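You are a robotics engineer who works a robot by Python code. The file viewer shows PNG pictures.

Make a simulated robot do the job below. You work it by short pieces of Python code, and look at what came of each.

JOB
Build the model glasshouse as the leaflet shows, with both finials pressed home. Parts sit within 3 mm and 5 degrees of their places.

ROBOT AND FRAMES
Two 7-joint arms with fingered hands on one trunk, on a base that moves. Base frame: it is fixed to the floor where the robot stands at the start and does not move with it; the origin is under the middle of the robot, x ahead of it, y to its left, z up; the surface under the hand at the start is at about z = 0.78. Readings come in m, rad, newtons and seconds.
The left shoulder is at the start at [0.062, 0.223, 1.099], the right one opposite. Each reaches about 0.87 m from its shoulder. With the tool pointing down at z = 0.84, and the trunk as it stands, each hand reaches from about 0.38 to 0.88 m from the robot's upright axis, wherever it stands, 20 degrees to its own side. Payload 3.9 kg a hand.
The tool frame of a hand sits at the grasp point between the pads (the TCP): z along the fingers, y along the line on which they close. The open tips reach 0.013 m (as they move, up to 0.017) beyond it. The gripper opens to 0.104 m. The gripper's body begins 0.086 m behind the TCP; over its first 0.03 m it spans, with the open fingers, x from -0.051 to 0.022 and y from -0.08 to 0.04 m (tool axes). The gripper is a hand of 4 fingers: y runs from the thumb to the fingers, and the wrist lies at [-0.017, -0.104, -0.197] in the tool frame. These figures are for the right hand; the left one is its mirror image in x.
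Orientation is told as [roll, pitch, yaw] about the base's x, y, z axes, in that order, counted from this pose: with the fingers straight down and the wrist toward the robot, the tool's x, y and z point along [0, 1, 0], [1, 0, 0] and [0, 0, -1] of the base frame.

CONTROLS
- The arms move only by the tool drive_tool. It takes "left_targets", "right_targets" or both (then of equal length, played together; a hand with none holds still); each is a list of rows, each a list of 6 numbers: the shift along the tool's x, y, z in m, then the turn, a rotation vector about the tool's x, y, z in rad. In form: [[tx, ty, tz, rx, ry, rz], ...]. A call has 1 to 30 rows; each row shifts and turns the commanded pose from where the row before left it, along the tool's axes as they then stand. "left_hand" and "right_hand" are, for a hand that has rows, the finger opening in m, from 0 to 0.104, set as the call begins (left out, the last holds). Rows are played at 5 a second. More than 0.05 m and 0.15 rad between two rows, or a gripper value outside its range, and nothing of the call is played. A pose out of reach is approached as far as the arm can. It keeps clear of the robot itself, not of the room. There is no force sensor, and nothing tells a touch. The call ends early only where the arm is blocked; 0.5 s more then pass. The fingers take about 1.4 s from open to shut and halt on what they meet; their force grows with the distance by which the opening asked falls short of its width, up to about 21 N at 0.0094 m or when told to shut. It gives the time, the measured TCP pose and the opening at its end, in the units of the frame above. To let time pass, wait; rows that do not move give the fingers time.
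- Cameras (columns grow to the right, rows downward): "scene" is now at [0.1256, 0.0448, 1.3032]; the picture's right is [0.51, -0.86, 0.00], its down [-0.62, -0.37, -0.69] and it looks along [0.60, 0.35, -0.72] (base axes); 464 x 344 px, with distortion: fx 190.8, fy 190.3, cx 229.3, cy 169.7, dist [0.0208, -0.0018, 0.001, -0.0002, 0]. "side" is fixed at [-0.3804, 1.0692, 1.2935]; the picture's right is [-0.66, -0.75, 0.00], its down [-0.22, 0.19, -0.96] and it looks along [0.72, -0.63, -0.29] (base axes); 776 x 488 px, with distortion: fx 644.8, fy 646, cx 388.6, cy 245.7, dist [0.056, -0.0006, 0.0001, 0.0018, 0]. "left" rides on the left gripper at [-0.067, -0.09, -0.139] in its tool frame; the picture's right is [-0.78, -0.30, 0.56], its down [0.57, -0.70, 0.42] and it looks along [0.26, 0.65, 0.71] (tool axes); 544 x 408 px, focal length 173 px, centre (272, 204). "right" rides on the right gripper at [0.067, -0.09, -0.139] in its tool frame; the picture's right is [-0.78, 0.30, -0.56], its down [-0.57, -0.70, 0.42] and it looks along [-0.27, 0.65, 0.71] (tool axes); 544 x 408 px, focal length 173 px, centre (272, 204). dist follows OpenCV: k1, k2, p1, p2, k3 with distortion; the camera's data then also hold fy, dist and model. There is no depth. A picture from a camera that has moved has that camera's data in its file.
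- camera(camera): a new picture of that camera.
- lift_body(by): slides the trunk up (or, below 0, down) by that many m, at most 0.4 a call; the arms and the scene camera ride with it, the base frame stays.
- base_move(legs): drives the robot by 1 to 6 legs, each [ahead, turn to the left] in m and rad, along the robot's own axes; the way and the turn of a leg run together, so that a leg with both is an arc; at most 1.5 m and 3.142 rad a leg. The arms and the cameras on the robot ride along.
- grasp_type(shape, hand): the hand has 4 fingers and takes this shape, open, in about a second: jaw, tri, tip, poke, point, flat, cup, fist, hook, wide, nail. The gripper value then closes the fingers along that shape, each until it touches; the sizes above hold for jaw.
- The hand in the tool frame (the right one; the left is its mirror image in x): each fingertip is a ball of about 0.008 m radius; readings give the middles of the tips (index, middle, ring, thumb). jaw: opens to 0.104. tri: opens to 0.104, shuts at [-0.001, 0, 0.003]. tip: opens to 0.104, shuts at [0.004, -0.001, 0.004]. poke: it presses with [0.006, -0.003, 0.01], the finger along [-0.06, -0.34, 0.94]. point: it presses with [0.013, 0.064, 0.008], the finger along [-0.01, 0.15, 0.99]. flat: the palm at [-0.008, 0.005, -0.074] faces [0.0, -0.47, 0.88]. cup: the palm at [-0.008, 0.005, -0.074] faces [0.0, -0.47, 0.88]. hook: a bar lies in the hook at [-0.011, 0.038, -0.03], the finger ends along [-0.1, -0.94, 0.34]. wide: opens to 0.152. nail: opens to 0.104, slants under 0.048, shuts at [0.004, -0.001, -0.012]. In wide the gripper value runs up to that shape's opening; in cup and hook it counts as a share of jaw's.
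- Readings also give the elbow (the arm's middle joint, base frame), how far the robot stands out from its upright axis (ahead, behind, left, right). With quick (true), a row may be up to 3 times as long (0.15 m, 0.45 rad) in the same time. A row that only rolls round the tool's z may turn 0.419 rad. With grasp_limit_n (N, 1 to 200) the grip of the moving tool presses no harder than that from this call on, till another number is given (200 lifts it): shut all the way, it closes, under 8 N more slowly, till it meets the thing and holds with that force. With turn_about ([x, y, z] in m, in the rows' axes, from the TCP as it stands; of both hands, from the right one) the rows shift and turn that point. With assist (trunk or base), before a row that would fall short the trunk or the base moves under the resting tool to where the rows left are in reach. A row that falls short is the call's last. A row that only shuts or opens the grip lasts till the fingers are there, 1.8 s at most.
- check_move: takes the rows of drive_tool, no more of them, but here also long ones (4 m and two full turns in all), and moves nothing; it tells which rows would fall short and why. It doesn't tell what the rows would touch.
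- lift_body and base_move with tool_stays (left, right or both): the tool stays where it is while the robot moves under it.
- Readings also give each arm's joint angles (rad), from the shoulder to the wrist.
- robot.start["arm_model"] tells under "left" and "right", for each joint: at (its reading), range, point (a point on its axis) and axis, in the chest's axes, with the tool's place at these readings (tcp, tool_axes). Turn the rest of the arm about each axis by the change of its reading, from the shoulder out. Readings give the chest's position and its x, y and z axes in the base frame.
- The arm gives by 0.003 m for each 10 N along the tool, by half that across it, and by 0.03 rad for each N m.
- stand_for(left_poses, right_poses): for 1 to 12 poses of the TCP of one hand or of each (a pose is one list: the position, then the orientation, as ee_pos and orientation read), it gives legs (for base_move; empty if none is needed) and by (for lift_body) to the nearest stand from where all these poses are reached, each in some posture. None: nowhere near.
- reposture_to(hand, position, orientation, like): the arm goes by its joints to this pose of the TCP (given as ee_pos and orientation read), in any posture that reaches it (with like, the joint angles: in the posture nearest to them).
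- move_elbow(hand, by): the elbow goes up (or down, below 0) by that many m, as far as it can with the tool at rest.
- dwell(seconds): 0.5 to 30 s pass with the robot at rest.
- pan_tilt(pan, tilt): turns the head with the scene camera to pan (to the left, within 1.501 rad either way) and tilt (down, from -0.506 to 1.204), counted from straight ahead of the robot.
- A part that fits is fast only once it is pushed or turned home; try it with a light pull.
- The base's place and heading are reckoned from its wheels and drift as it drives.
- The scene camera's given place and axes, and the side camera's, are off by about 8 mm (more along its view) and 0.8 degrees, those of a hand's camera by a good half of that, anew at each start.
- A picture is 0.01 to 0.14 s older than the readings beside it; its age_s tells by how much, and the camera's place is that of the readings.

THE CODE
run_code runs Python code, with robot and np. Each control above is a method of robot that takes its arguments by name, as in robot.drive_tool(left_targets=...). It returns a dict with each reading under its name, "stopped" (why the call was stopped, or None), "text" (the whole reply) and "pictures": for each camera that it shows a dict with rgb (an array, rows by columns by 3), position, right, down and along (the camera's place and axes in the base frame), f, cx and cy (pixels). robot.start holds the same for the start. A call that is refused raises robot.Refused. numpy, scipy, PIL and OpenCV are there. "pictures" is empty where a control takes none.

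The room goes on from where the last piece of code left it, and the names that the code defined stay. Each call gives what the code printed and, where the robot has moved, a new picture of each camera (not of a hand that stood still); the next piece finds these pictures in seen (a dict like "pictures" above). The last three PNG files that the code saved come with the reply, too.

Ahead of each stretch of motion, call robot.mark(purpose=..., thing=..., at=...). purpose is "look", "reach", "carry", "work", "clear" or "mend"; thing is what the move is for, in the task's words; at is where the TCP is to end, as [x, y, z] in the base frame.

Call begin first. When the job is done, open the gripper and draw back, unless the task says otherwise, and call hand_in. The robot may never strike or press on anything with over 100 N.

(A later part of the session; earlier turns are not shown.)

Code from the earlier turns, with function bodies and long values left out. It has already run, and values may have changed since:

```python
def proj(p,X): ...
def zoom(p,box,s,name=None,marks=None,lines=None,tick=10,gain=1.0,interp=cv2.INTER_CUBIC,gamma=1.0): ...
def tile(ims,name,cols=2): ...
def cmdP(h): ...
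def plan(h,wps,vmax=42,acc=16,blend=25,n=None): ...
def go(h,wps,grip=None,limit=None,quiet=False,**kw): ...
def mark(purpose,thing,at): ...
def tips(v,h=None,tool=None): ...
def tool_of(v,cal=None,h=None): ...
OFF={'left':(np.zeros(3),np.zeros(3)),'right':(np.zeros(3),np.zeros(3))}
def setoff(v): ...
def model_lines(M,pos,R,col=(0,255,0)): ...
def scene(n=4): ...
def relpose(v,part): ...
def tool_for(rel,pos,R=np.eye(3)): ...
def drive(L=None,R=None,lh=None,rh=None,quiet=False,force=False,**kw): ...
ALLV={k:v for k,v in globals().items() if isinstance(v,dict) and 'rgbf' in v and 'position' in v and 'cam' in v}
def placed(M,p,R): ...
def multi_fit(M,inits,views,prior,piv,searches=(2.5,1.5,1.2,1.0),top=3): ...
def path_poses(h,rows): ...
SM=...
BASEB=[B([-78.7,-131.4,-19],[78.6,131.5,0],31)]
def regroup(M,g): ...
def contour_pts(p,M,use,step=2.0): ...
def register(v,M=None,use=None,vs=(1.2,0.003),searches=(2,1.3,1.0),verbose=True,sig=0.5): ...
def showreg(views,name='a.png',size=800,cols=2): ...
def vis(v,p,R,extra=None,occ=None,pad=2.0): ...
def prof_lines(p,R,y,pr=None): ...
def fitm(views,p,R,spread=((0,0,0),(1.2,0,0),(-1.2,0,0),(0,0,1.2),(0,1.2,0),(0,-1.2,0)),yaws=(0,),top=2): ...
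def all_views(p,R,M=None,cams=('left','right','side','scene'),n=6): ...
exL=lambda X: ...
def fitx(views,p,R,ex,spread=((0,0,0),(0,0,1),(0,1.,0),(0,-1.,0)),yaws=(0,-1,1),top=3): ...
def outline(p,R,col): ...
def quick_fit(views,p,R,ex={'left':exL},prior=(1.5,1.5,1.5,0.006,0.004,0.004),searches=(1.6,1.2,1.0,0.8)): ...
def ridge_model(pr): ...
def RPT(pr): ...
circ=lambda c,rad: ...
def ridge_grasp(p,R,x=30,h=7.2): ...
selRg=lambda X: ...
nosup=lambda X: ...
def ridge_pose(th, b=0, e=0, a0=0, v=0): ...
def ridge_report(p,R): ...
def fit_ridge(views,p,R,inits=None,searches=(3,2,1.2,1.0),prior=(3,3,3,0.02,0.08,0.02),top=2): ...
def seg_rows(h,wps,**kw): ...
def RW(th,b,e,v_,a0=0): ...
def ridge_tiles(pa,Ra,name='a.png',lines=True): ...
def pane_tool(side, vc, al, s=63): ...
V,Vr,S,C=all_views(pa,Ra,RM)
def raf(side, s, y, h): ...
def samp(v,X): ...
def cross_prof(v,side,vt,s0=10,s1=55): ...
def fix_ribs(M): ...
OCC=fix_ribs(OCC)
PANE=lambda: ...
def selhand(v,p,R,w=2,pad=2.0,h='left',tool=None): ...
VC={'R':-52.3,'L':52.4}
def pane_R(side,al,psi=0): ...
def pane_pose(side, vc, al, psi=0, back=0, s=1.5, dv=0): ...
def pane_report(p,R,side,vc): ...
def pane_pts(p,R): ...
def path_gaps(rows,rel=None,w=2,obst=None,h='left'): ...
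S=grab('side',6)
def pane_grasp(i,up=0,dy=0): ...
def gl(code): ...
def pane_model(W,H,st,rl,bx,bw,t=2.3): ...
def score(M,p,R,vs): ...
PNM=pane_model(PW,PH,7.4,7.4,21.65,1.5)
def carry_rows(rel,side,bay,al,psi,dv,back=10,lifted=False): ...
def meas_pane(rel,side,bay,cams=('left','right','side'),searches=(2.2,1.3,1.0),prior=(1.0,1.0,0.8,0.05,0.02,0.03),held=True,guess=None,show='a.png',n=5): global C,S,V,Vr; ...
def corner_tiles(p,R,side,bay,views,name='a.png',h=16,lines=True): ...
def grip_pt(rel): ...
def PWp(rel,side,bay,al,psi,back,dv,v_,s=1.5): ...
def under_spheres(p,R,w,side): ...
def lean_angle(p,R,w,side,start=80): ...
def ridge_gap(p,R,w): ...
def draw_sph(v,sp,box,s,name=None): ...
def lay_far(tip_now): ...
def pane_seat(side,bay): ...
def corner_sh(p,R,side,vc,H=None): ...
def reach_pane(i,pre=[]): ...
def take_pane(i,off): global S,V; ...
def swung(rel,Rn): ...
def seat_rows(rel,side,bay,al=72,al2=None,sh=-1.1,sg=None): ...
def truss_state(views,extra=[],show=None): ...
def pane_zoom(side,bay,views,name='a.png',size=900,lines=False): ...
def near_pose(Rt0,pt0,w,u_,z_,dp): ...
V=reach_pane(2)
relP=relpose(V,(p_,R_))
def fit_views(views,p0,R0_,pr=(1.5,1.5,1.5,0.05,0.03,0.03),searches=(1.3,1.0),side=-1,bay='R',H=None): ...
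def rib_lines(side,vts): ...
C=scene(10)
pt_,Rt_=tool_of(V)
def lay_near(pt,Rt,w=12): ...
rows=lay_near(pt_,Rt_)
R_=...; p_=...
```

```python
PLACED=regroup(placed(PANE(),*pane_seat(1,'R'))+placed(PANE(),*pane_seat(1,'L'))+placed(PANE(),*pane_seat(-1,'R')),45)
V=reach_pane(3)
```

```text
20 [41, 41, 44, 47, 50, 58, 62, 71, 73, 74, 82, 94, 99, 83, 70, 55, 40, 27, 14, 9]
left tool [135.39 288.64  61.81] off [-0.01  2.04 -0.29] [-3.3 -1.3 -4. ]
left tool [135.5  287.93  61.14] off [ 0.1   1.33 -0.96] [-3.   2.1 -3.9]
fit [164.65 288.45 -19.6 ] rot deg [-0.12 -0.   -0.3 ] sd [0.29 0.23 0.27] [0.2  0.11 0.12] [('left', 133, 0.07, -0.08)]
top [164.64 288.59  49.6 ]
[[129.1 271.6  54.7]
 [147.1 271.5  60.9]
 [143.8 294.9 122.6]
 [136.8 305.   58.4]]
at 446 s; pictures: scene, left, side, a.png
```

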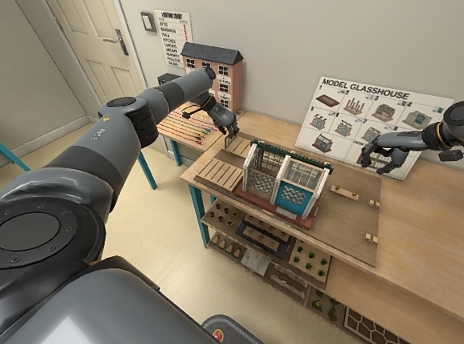

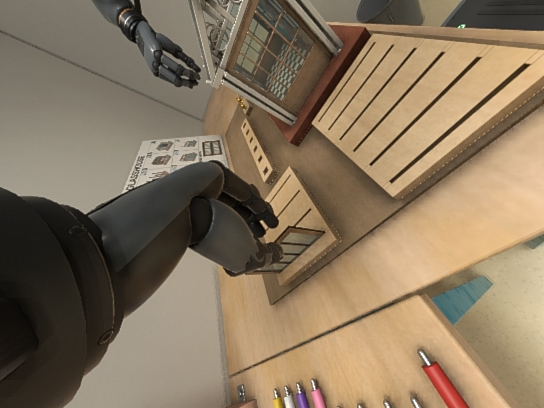

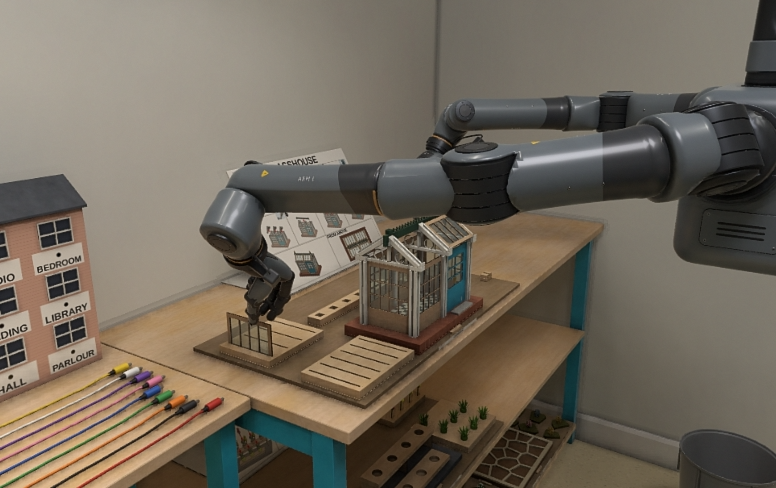

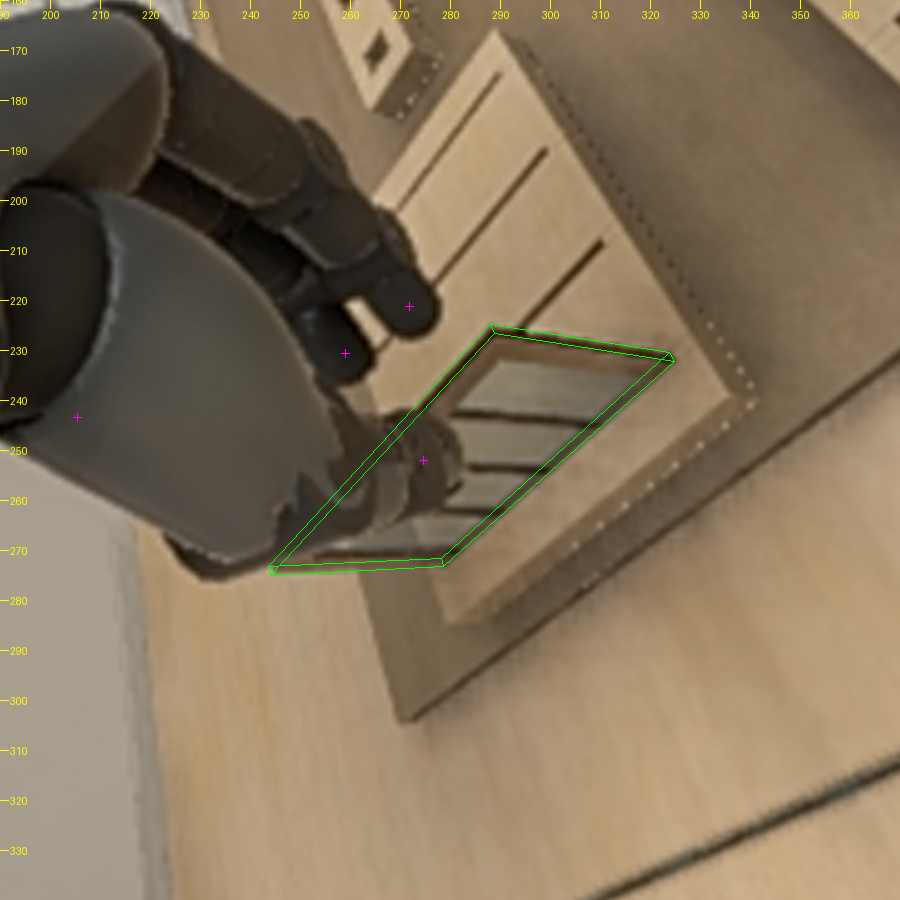

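```python
relP3=relP
rel_=take_pane(3,(np.array([-0.4,1.2,-0.7]),np.array([-0.003,0.002,-0.002])))
relP=swung(rel_,relP3[1])
OFF['left']=(np.array([-1.3,0,-0.5]),np.array([0.004,-0.001,0.]))
rows,Th=carry_rows(relP,-1,'L',72,3.3,-1.8,back=13)
g_=path_gaps(rows,relP,obst=SM+OCC+PLACED); print(len(rows),g_)
print(robot.check_move(left_targets=rows[:30])['text'])
```

```text
left tool [134.16 291.14  45.67] off [-1.24  2.74 -0.03] [2.1 0.3 3. ]
left to go [0.4 0.8 0.7]
grip 0.0 [[-0.0073, 0.0063, 0.0044], [0.0109, 0.0062, 0.0036], [0.029, -0.0074, -0.056], [0.0001, -0.0095, 0.0034]]
left tool [134.82 290.6   45.22] off [-0.58  2.2  -0.48] [1.4 0.3 1.9]
left tool [134.77 288.95  44.02] off [-0.63  0.55 -1.68] [-0.1  0.8  1.7]
fit [166.5  287.34 -20.4 ] rot deg [-0.93  0.03  0.21] sd [0.24 0.19 0.18] [0.21 0.16 0.07] [('left', 83, 0.1, -0.08), ('side', 164, 0.1, 0.09)]
grip point [-30.3    0.73  61.45] [4.99 0.04 2.12]
22 [(134, 184, 416), (133, 184, 415), (133, 184, 414), (132, 183, 412), (134, 180, 411), (133, 174, 406), (131, 160, 394), (133, 144, 382), (134, 129, 371), (128, 114, 357), (119, 93, 343), (102, 69, 325), (88, 46, 308), (78, 31, 292), (76, 28, 278), (78, 33, 266), (76, 37, 252), (59, 32, 223), (45, 21, 200), (37, 15, 192), (30, 9, 190), (25, 6, 189)]
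every row is in reach
left fingertips at the last pose, as now bent (base frame): [[0.428, 0.263, 1.018], [0.425, 0.28, 1.024], [0.428, 0.281, 1.088], [0.413, 0.266, 1.025]]
at 449 s; pictures: scene, left, side, a.png
```

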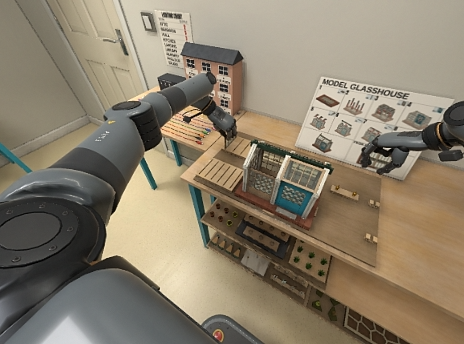

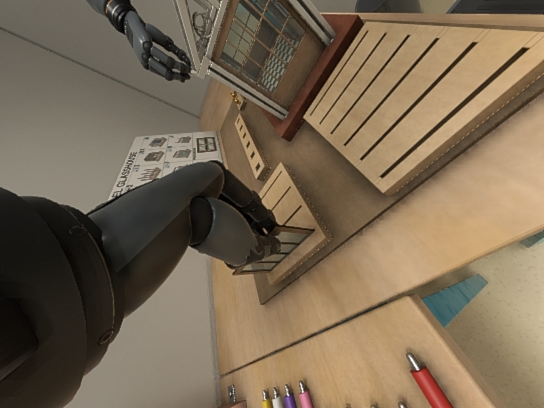

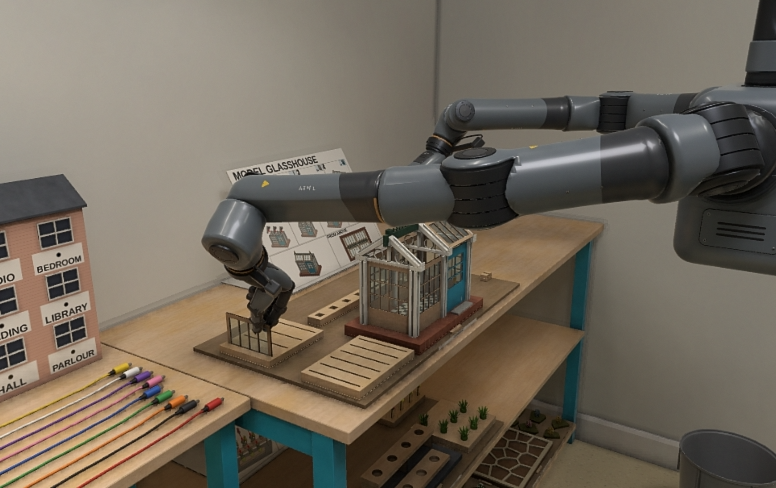

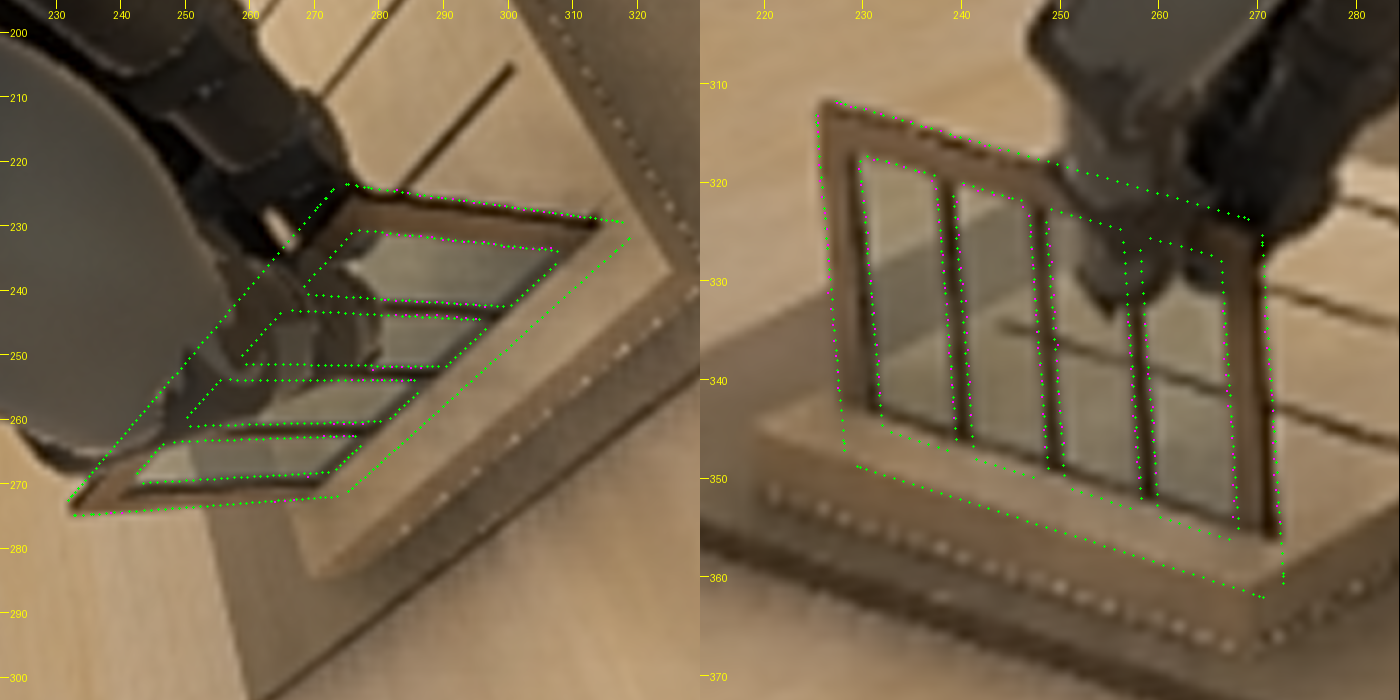

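```python
rows,Th=carry_rows(relP,-1,'L',72,3.3,-1.8,back=16)
mark('carry','roof pane',tool_for(relP,*pane_pose(-1,VC['L'],72))[0])
drive(L=rows)
def meas_near(rel,bay,guess=None,first=False):
    global C
    p,R=meas_pane(rel,-1,bay,guess=guess,cams=('left','right','side'),searches=(3.5,2,1.3,1.0) if first else (2,1.3,1.0),show='b.png',prior=(1,1,0.8,0.06,0.05,0.04),n=6)
    C=scene(10); register(C,SM+BASEB+OCC+PLACED+regroup(placed(PANE(),p,R),41),vs=(1.5,0.003),verbose=False)
    pl,Rl=fit_views([V],p,R,pr=(0.6,0.6,0.6,0.05,0.03,0.03),searches=(2,1.3,1),bay=bay); print(grip_pt(relpose(V,(pl,Rl))))
    pe,Re=fit_views([S,C],p,R,searches=(1.5,1.0),bay=bay)
    q=proj(C,raf(-1,20,VC[bay],10))[0]; bx=(q[0]-32,q[1]-32,q[0]+32,q[1]+32); q=proj(S,raf(-1,20,VC[bay],15))[0]; bs=(q[0]-36,q[1]-36,q[0]+36,q[1]+36)
    L=rib_lines(-1,(0,104.8))+model_lines(PANE(),pl,Rl,(255,255,0))+model_lines(PANE(),pe,Re,(255,0,0))
    tile([zoom(C,bx,14,gamma=0.8,tick=5,lines=L),zoom(S,bs,12.4,gamma=0.8,tick=5,lines=L)],'a.png')
    return (p,R),(pl,Rl),(pe,Re)
m_=meas_near(relP,'L',first=True)
```

```text
t 453.4 stopped None chest z 1.1606
  left cmd [-36.1  22.7 218.1] read-cmd [-1.1  0.9 -2.2] mrad [-2.  1. -4.] grip 0.0 q [ 1.61  1.14 -1.4   2.14  1.32 -1.56  1.18]
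  right cmd [ 120. -225.  135.] read-cmd [ 1.6 -1.5 -1.5] mrad [ 2.  4. -3.] grip 0.0222 q [ 1.3   0.88 -1.16  1.32  1.84 -1.   -0.55]
left tool [-38.43  23.38 216.51] off [-2.32  0.7  -1.61] [-1.   1.5 -2.4]
right tool [ 122.01 -224.49  134.2 ] off [ 2.01  0.51 -0.8 ] [ 1.8  2.3 -4. ]
left tool [-39.37  23.65 215.77] off [-3.26  0.97 -2.35] [-1.7 -3.7 -3.6]
 predicted   R corner s 16.0 h 14.0 v -0.94 | L corner s 11.5 h 9.7 v -1.14 | alpha 72.1 psi 3.5
fit [-58.59  52.55 153.26] rot deg [11.91 17.38 86.51] sd [0.1  0.1  0.11] [0.15 0.13 0.06] [('left', 196, 0.29, -0.27), ('right', 0, 0, 0.0), ('side', 221, 0.16, 0.06)]
 measured    R corner s 14.7 h 16.4 v +0.30 | L corner s 13.8 h 8.8 v +0.01 | alpha 71.1 psi 3.0
fit [-58.59  52.13 152.72] rot deg [10.93 18.56 86.25] sd [0.17 0.25 0.52] [0.21 0.18 0.08] [('left', 190, 0.19, -0.19)]
['left']   R corner s 15.1 h 17.0 v -0.03 | L corner s 12.8 h 7.4 v -0.51 | alpha 70.9 psi 4.3
[-31.9487   0.1116  60.5924]
fit [-57.55  51.43 153.94] rot deg [10.78 17.53 86.91] sd [0.12 0.13 0.15] [0.17 0.18 0.1 ] [('side', 227, 0.14, 0.05), ('scene', 157, 0.31, -0.28)]
['side', 'scene']   R corner s 16.6 h 16.7 v -0.79 | L corner s 14.4 h 8.5 v -1.15 | alpha 71.8 psi 3.9
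at 453 s; pictures: scene, left, side, b.png, a.png
```

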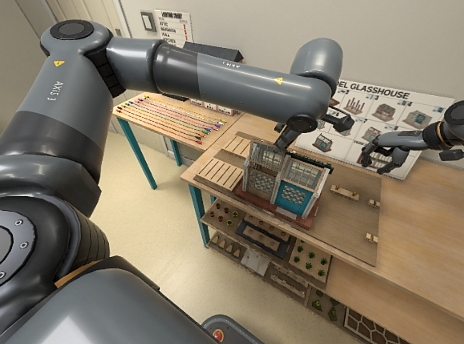

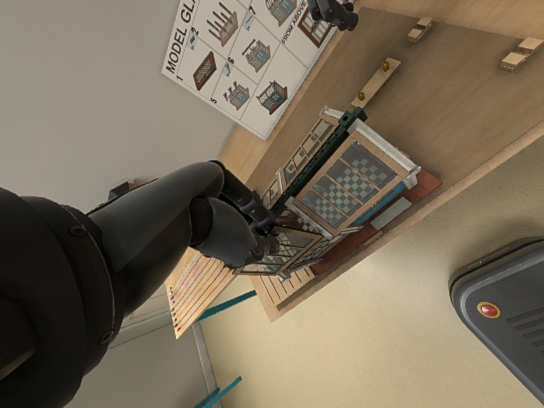

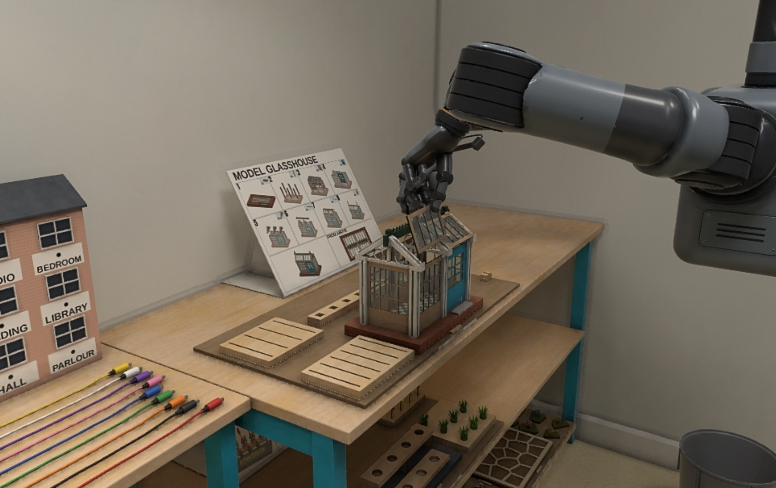

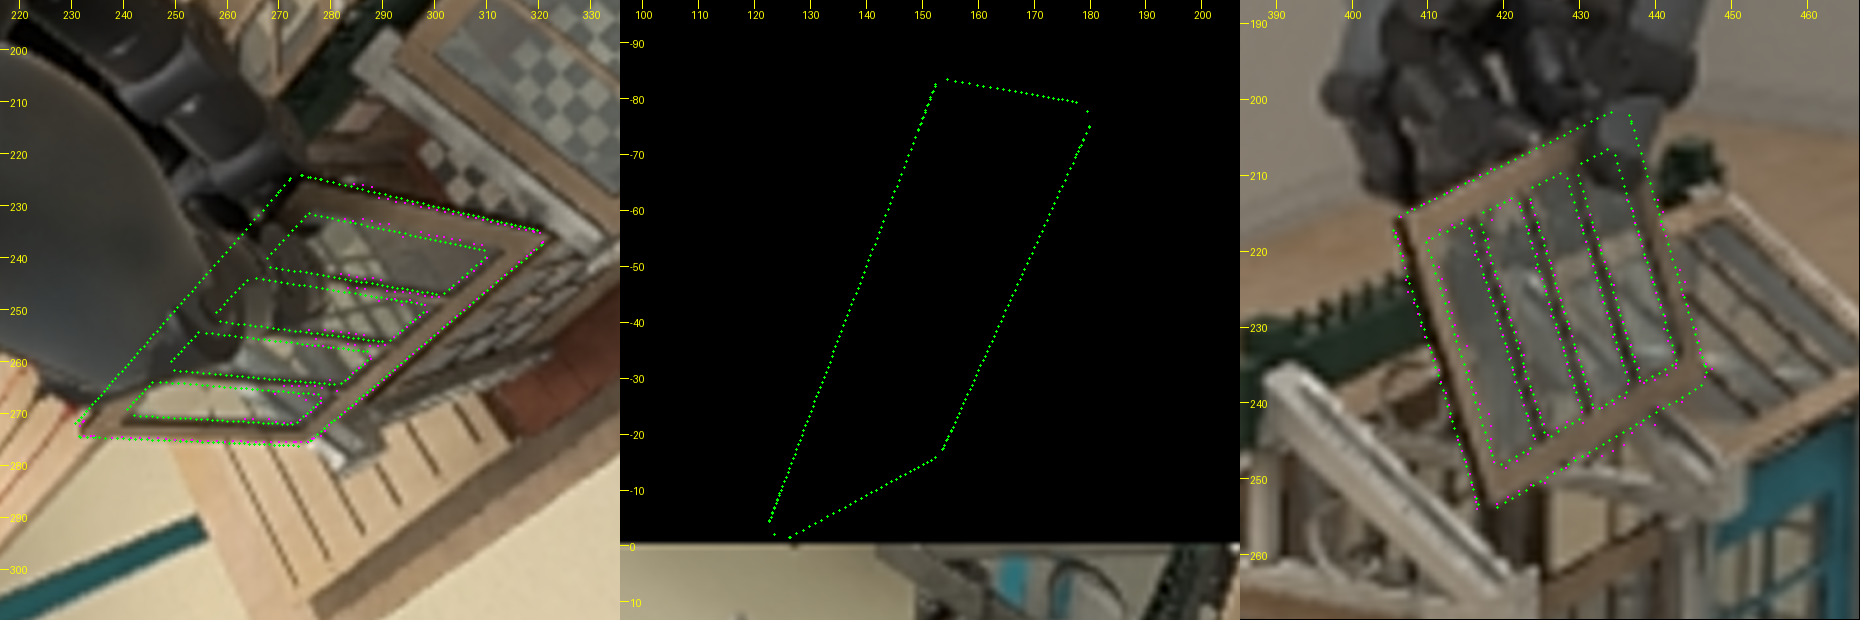

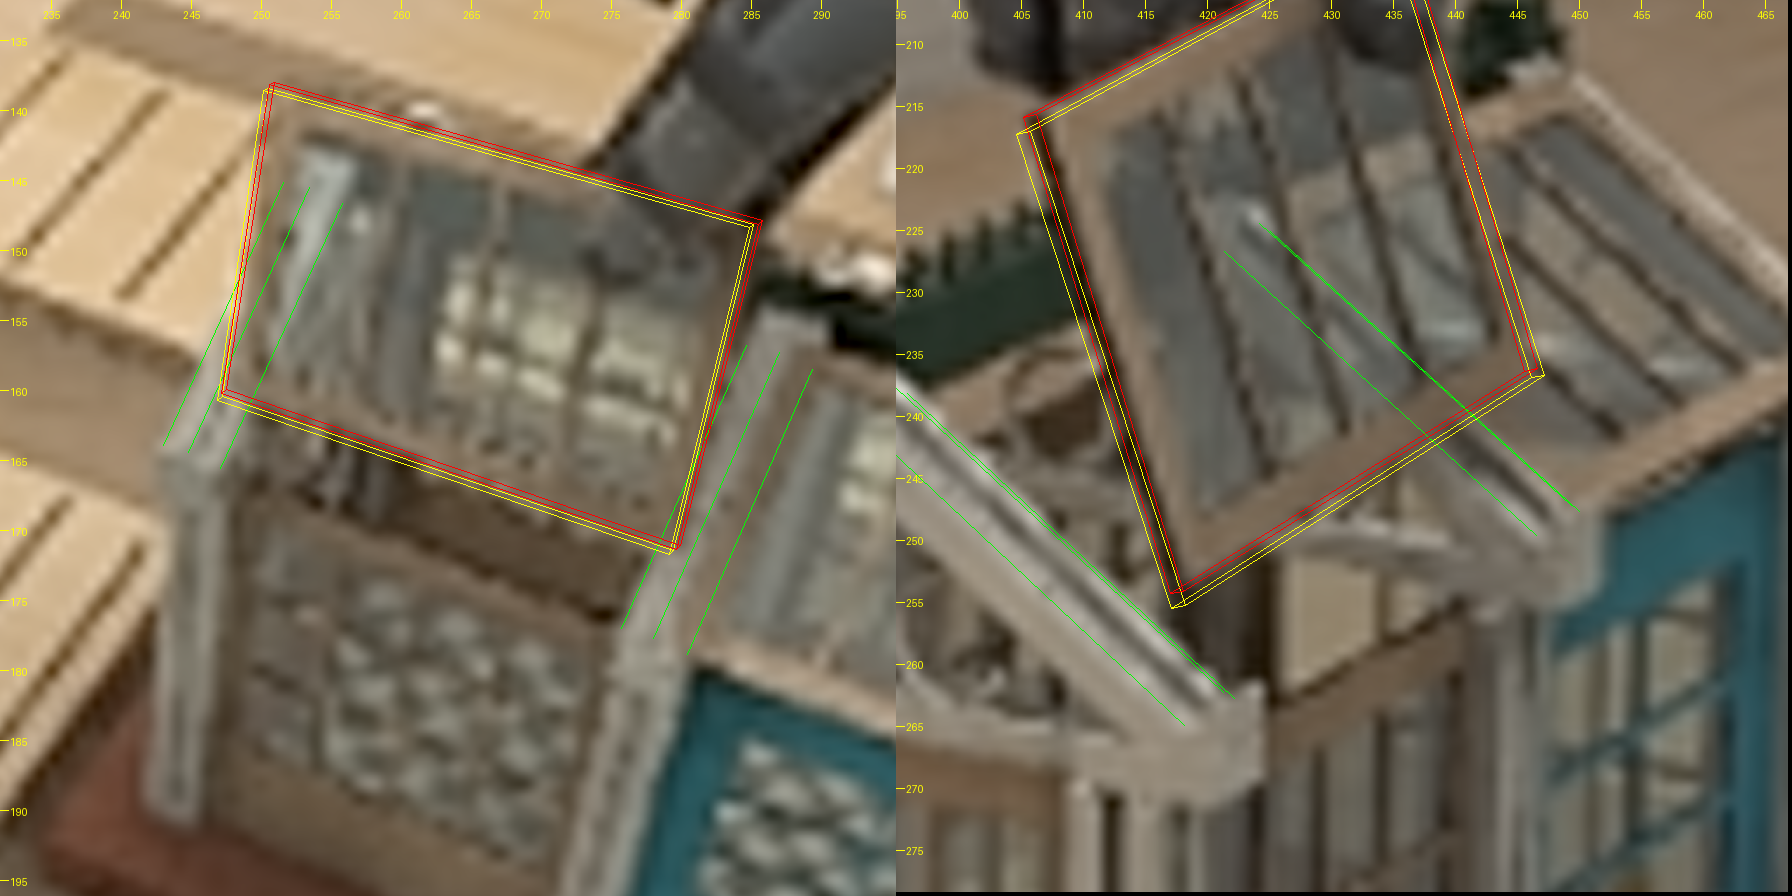

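```python
pe_,Re_=m_[2]
vs=[(V,(lambda X,f=selhand(V,pe_,Re_),g=vis(V,pe_,Re_,occ=SM+OCC):f(X)&g(X)),1)]
for sc,a,b in multi_fit(PNM,[(pe_+[0,d_,0],Re_) for d_ in(0,-1,-2)],vs,(0.6,1,0.6,0.02,0.02,0.02),(-30,0,60),searches=(1.2,1.0)): print(round(sc),np.round(grip_pt(relpose(V,(a,b))),1),end=''); pane_report(a,b,-1,VC['L'])
sc,a,b=multi_fit(PNM,[(pe_+[0,d_,0],Re_) for d_ in(0,-1,-2)],vs,(0.6,1,0.6,0.02,0.02,0.02),(-30,0,60),searches=(1.2,1.0))[0]
relP=relpose(V,(a,b))
pc,Rc=cmdP('left'); OFF['left']=(np.zeros(3),np.zeros(3)); relC=(Rc.T@(pe_-pc),Rc.T@Re_)
go('left',[PWp(relC,-1,'L',73,3.3,6,-1.6,6,s=2.0)],acc=4,quiet=True)
pc,Rc=cmdP('left'); m_=meas_near(relP,'L',guess=(pc+Rc@relC[0],Rc@relC[1]))
```

```text
150 [-28.7  -0.6  60.1]   R corner s 15.4 h 17.3 v -2.53 | L corner s 13.6 h 9.0 v -2.88 | alpha 71.6 psi 3.7
150 [-28.6  -0.6  60. ]   R corner s 15.4 h 17.3 v -2.59 | L corner s 13.6 h 9.1 v -2.95 | alpha 71.6 psi 3.7
149 [-28.8  -0.5  60.2]   R corner s 15.4 h 17.2 v -2.46 | L corner s 13.5 h 8.9 v -2.81 | alpha 71.6 psi 3.7
left tool [-40.65  21.56 208.9 ] off [-2.5   0.08 -0.15] [-5.5  2.9 -5.9]
right tool [ 121.95 -224.66  134.19] off [ 1.95  0.34 -0.81] [ 1.8  2.4 -4.4]
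left tool [-40.91  22.06 207.75] off [-2.75  0.58 -1.3 ] [-7.2  0.2 -5.4]
 predicted   R corner s 11.1 h 8.4 v -1.43 | L corner s 6.6 h 4.7 v -1.60 | alpha 73.0 psi 3.3
fit [-60.15  49.75 144.9 ] rot deg [11.41 16.15 89.43] sd [0.08 0.09 0.1 ] [0.12 0.09 0.06] [('left', 186, 0.18, -0.02), ('right', 17, 0.08, -0.09), ('side', 212, 0.15, 0.08)]
 measured    R corner s 10.3 h 8.4 v -2.58 | L corner s 6.4 h 4.7 v -2.72 | alpha 72.4 psi 3.0
fit [-60.18  49.57 144.46] rot deg [11.23 15.42 89.46] sd [0.17 0.26 0.51] [0.22 0.17 0.09] [('left', 183, 0.15, -0.04)]
['left']   R corner s 9.8 h 7.8 v -2.77 | L corner s 6.4 h 4.6 v -2.88 | alpha 73.0 psi 2.7
[-29.0989  -0.2571  61.8451]
fit [-59.47  49.74 145.99] rot deg [11.16 15.91 89.36] sd [0.12 0.14 0.14] [0.16 0.18 0.09] [('side', 218, 0.12, 0.07), ('scene', 157, 0.29, -0.16)]
['side', 'scene']   R corner s 11.4 h 8.9 v -2.59 | L corner s 7.6 h 5.2 v -2.73 | alpha 72.7 psi 3.0
at 455 s; pictures: scene, left, side, b.png, a.png
```

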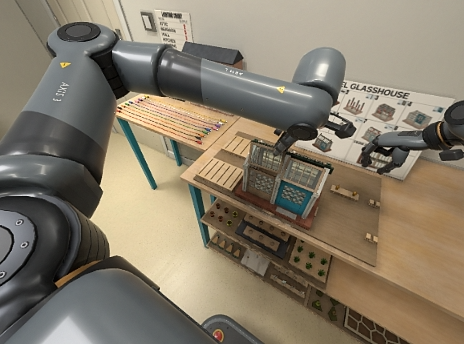

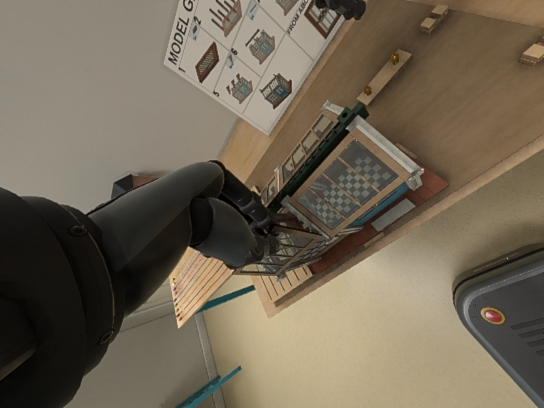

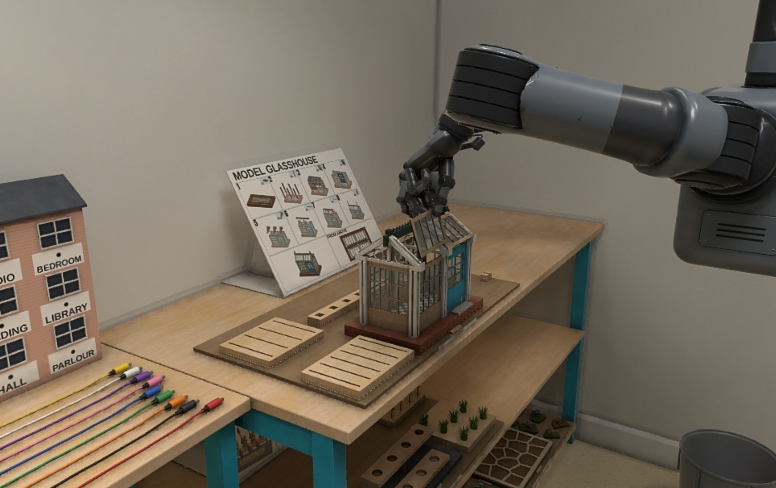

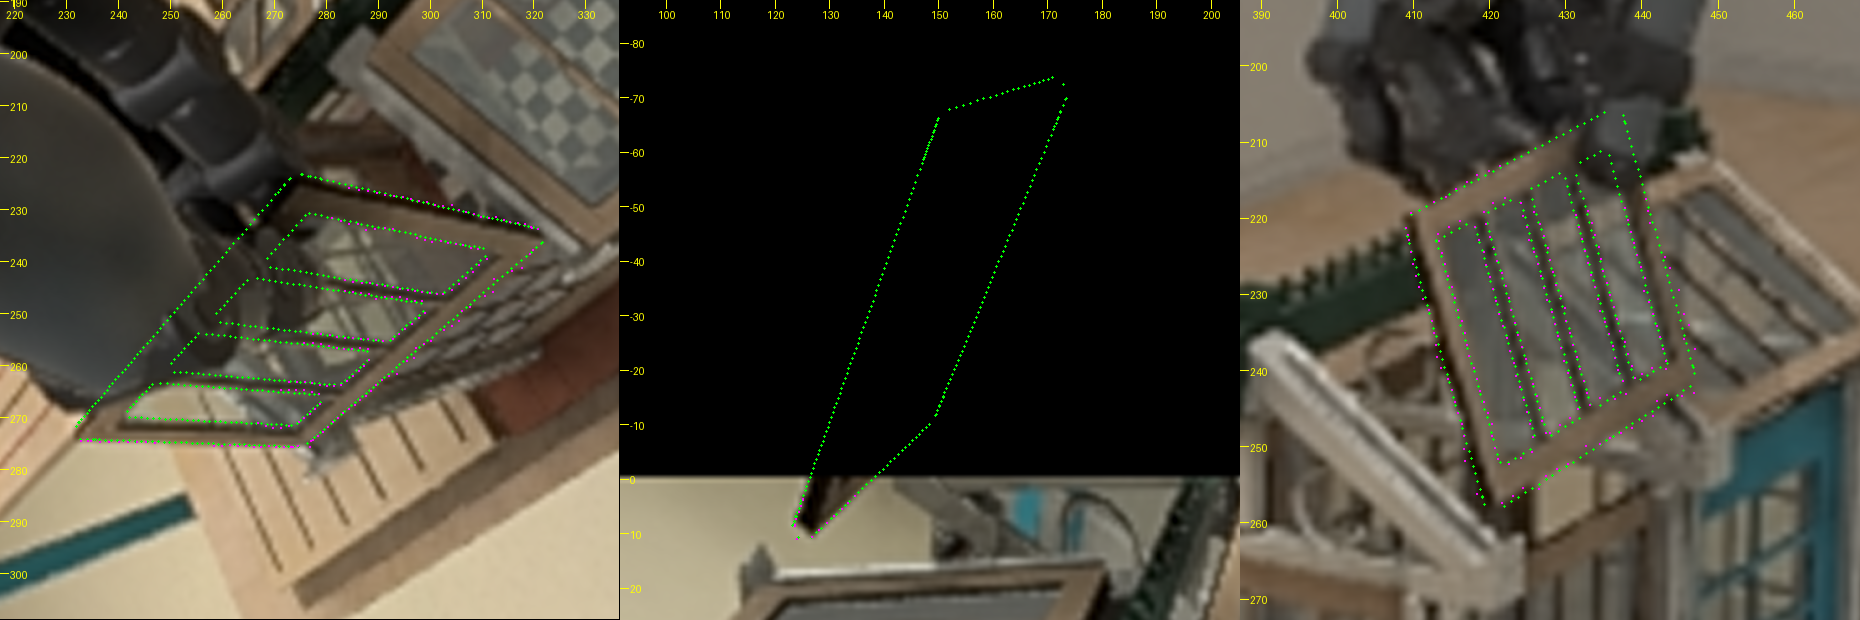

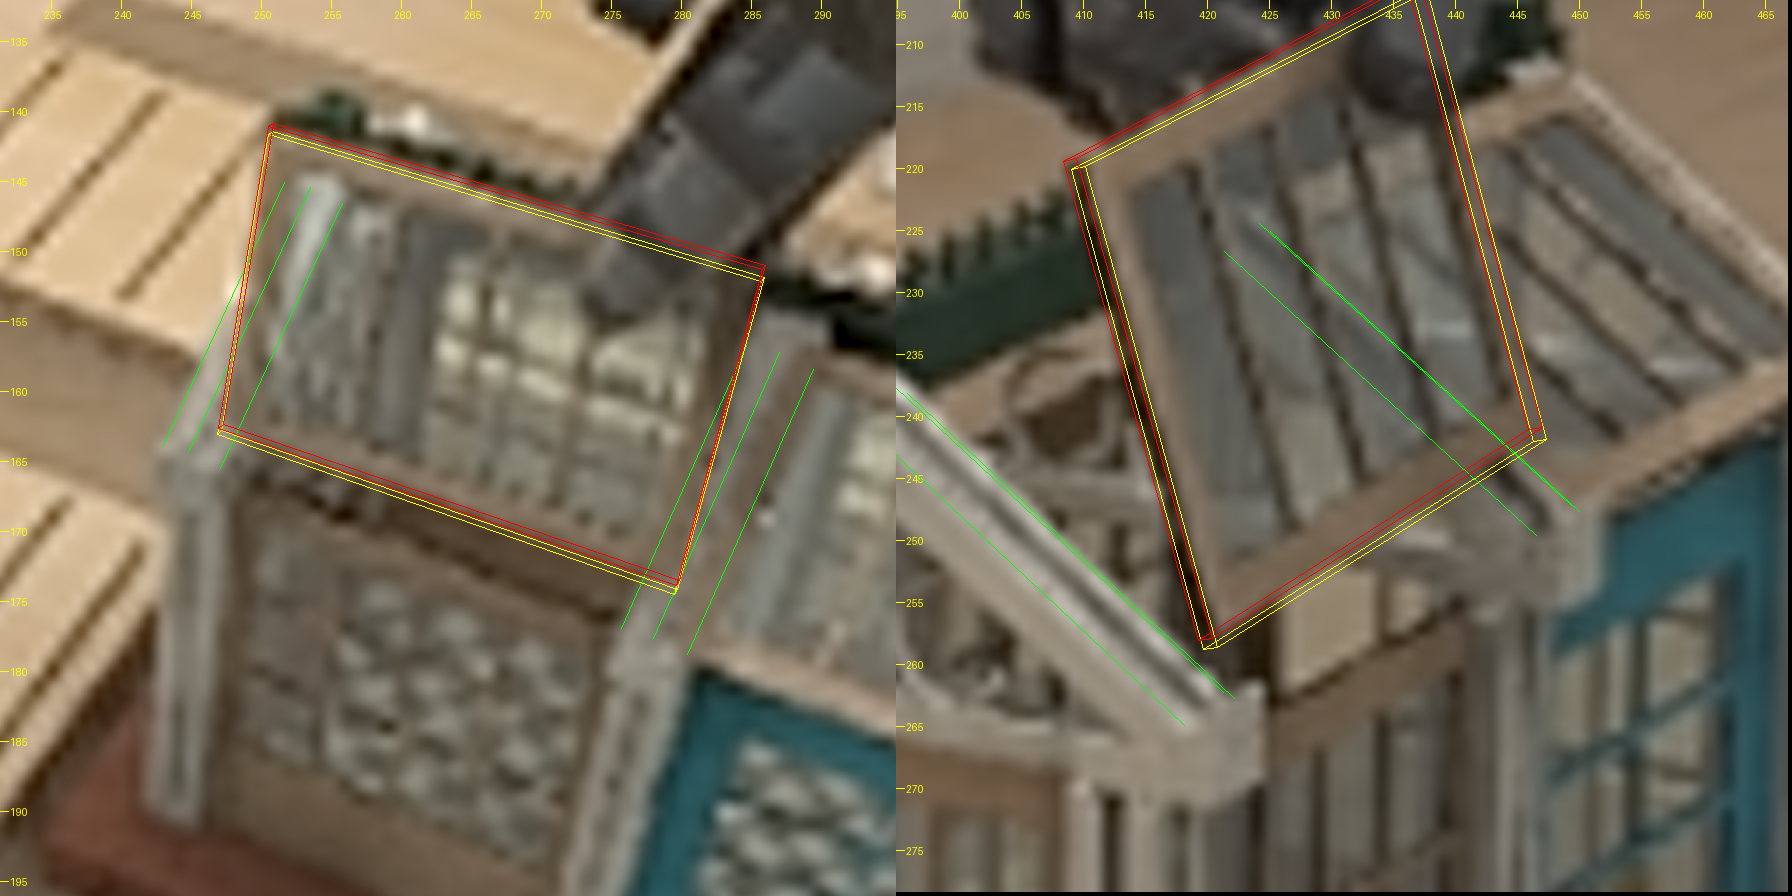

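```python
pe_,Re_=m_[2]; relP=relpose(V,m_[1])
pc,Rc=cmdP('left'); OFF['left']=(np.zeros(3),np.zeros(3)); relC=(Rc.T@(pe_-pc),Rc.T@Re_)
wps=[PWp(relC,-1,'L',73,3.3,0.3,-1.8,5,s=2.0),PWp(relC,-1,'L',73,3.3,0.1,1.0,3,s=2.0),PWp(relC,-1,'L',73,0.01,-1.0,0.5,6,s=1.8)]
rows=seg_rows('left',wps,acc=3); print(len(rows),[np.round(w[0]-pc,1) for w in wps]); print(path_gaps(rows))
drive(L=rows,quiet=True)
pc,Rc=cmdP('left'); m_=meas_near(relP,'L',guess=(pc+Rc@relC[0],Rc@relC[1]))
corner_tiles(*m_[2],-1,'L',(V,Vr,S),h=16,lines=False,name='c.png')
```

```text
10 [array([-2. ,  1.3, -6. ]), array([-2. ,  4.1, -6.2]), array([ -3.9,  -0.3, -11.8])]
[(18, 0, 179), (16, 0, 180), (15, 0, 180), (15, 0, 181), (15, 0, 182), (14, 0, 181), (13, 0, 179), (12, 0, 176), (11, 0, 174), (10, 0, 173)]
left tool [-42.52  21.75 197.04] off [-0.48  0.52 -0.21] [-1.6  2.6  2.7]
right tool [ 122.   -224.66  134.21] off [ 2.    0.34 -0.79] [ 1.7  2.4 -4.3]
left tool [-42.14  22.52 196.01] off [-0.11  1.3  -1.24] [-3.7  2.  -0.2]
 predicted   R corner s 1.0 h 0.3 v +0.50 | L corner s 1.0 h 0.3 v +0.50 | alpha 73.0 psi 0.0
fit [-62.75  51.85 134.31] rot deg [13.93 15.04 89.78] sd [0.09 0.1  0.11] [0.14 0.1  0.07] [('left', 201, 0.26, -0.03), ('right', 23, 0.06, -0.1), ('side', 209, 0.13, 0.09)]
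 measured    R corner s 1.1 h -0.8 v -0.55 | L corner s -0.5 h -1.0 v -0.56 | alpha 71.6 psi 0.8
fit [-64.16  49.74 132.84] rot deg [12.94 16.15 89.78] sd [0.18 0.29 0.43] [0.2  0.16 0.09] [('left', 187, 0.16, -0.16)]
['left']   R corner s -0.0 h -0.4 v -2.63 | L corner s -3.3 h -2.2 v -2.70 | alpha 71.5 psi 2.1
[-28.0864  -0.96    62.9479]
fit [-62.02  51.38 134.96] rot deg [12.99 15.17 90.14] sd [0.13 0.14 0.14] [0.17 0.19 0.1 ] [('side', 213, 0.13, 0.05), ('scene', 151, 0.4, -0.12)]
['side', 'scene']   R corner s 2.7 h -0.4 v -0.99 | L corner s -0.1 h -1.1 v -1.04 | alpha 72.1 psi 1.5
at 457 s; pictures: scene, left, side, b.png, a.png, c.png
```

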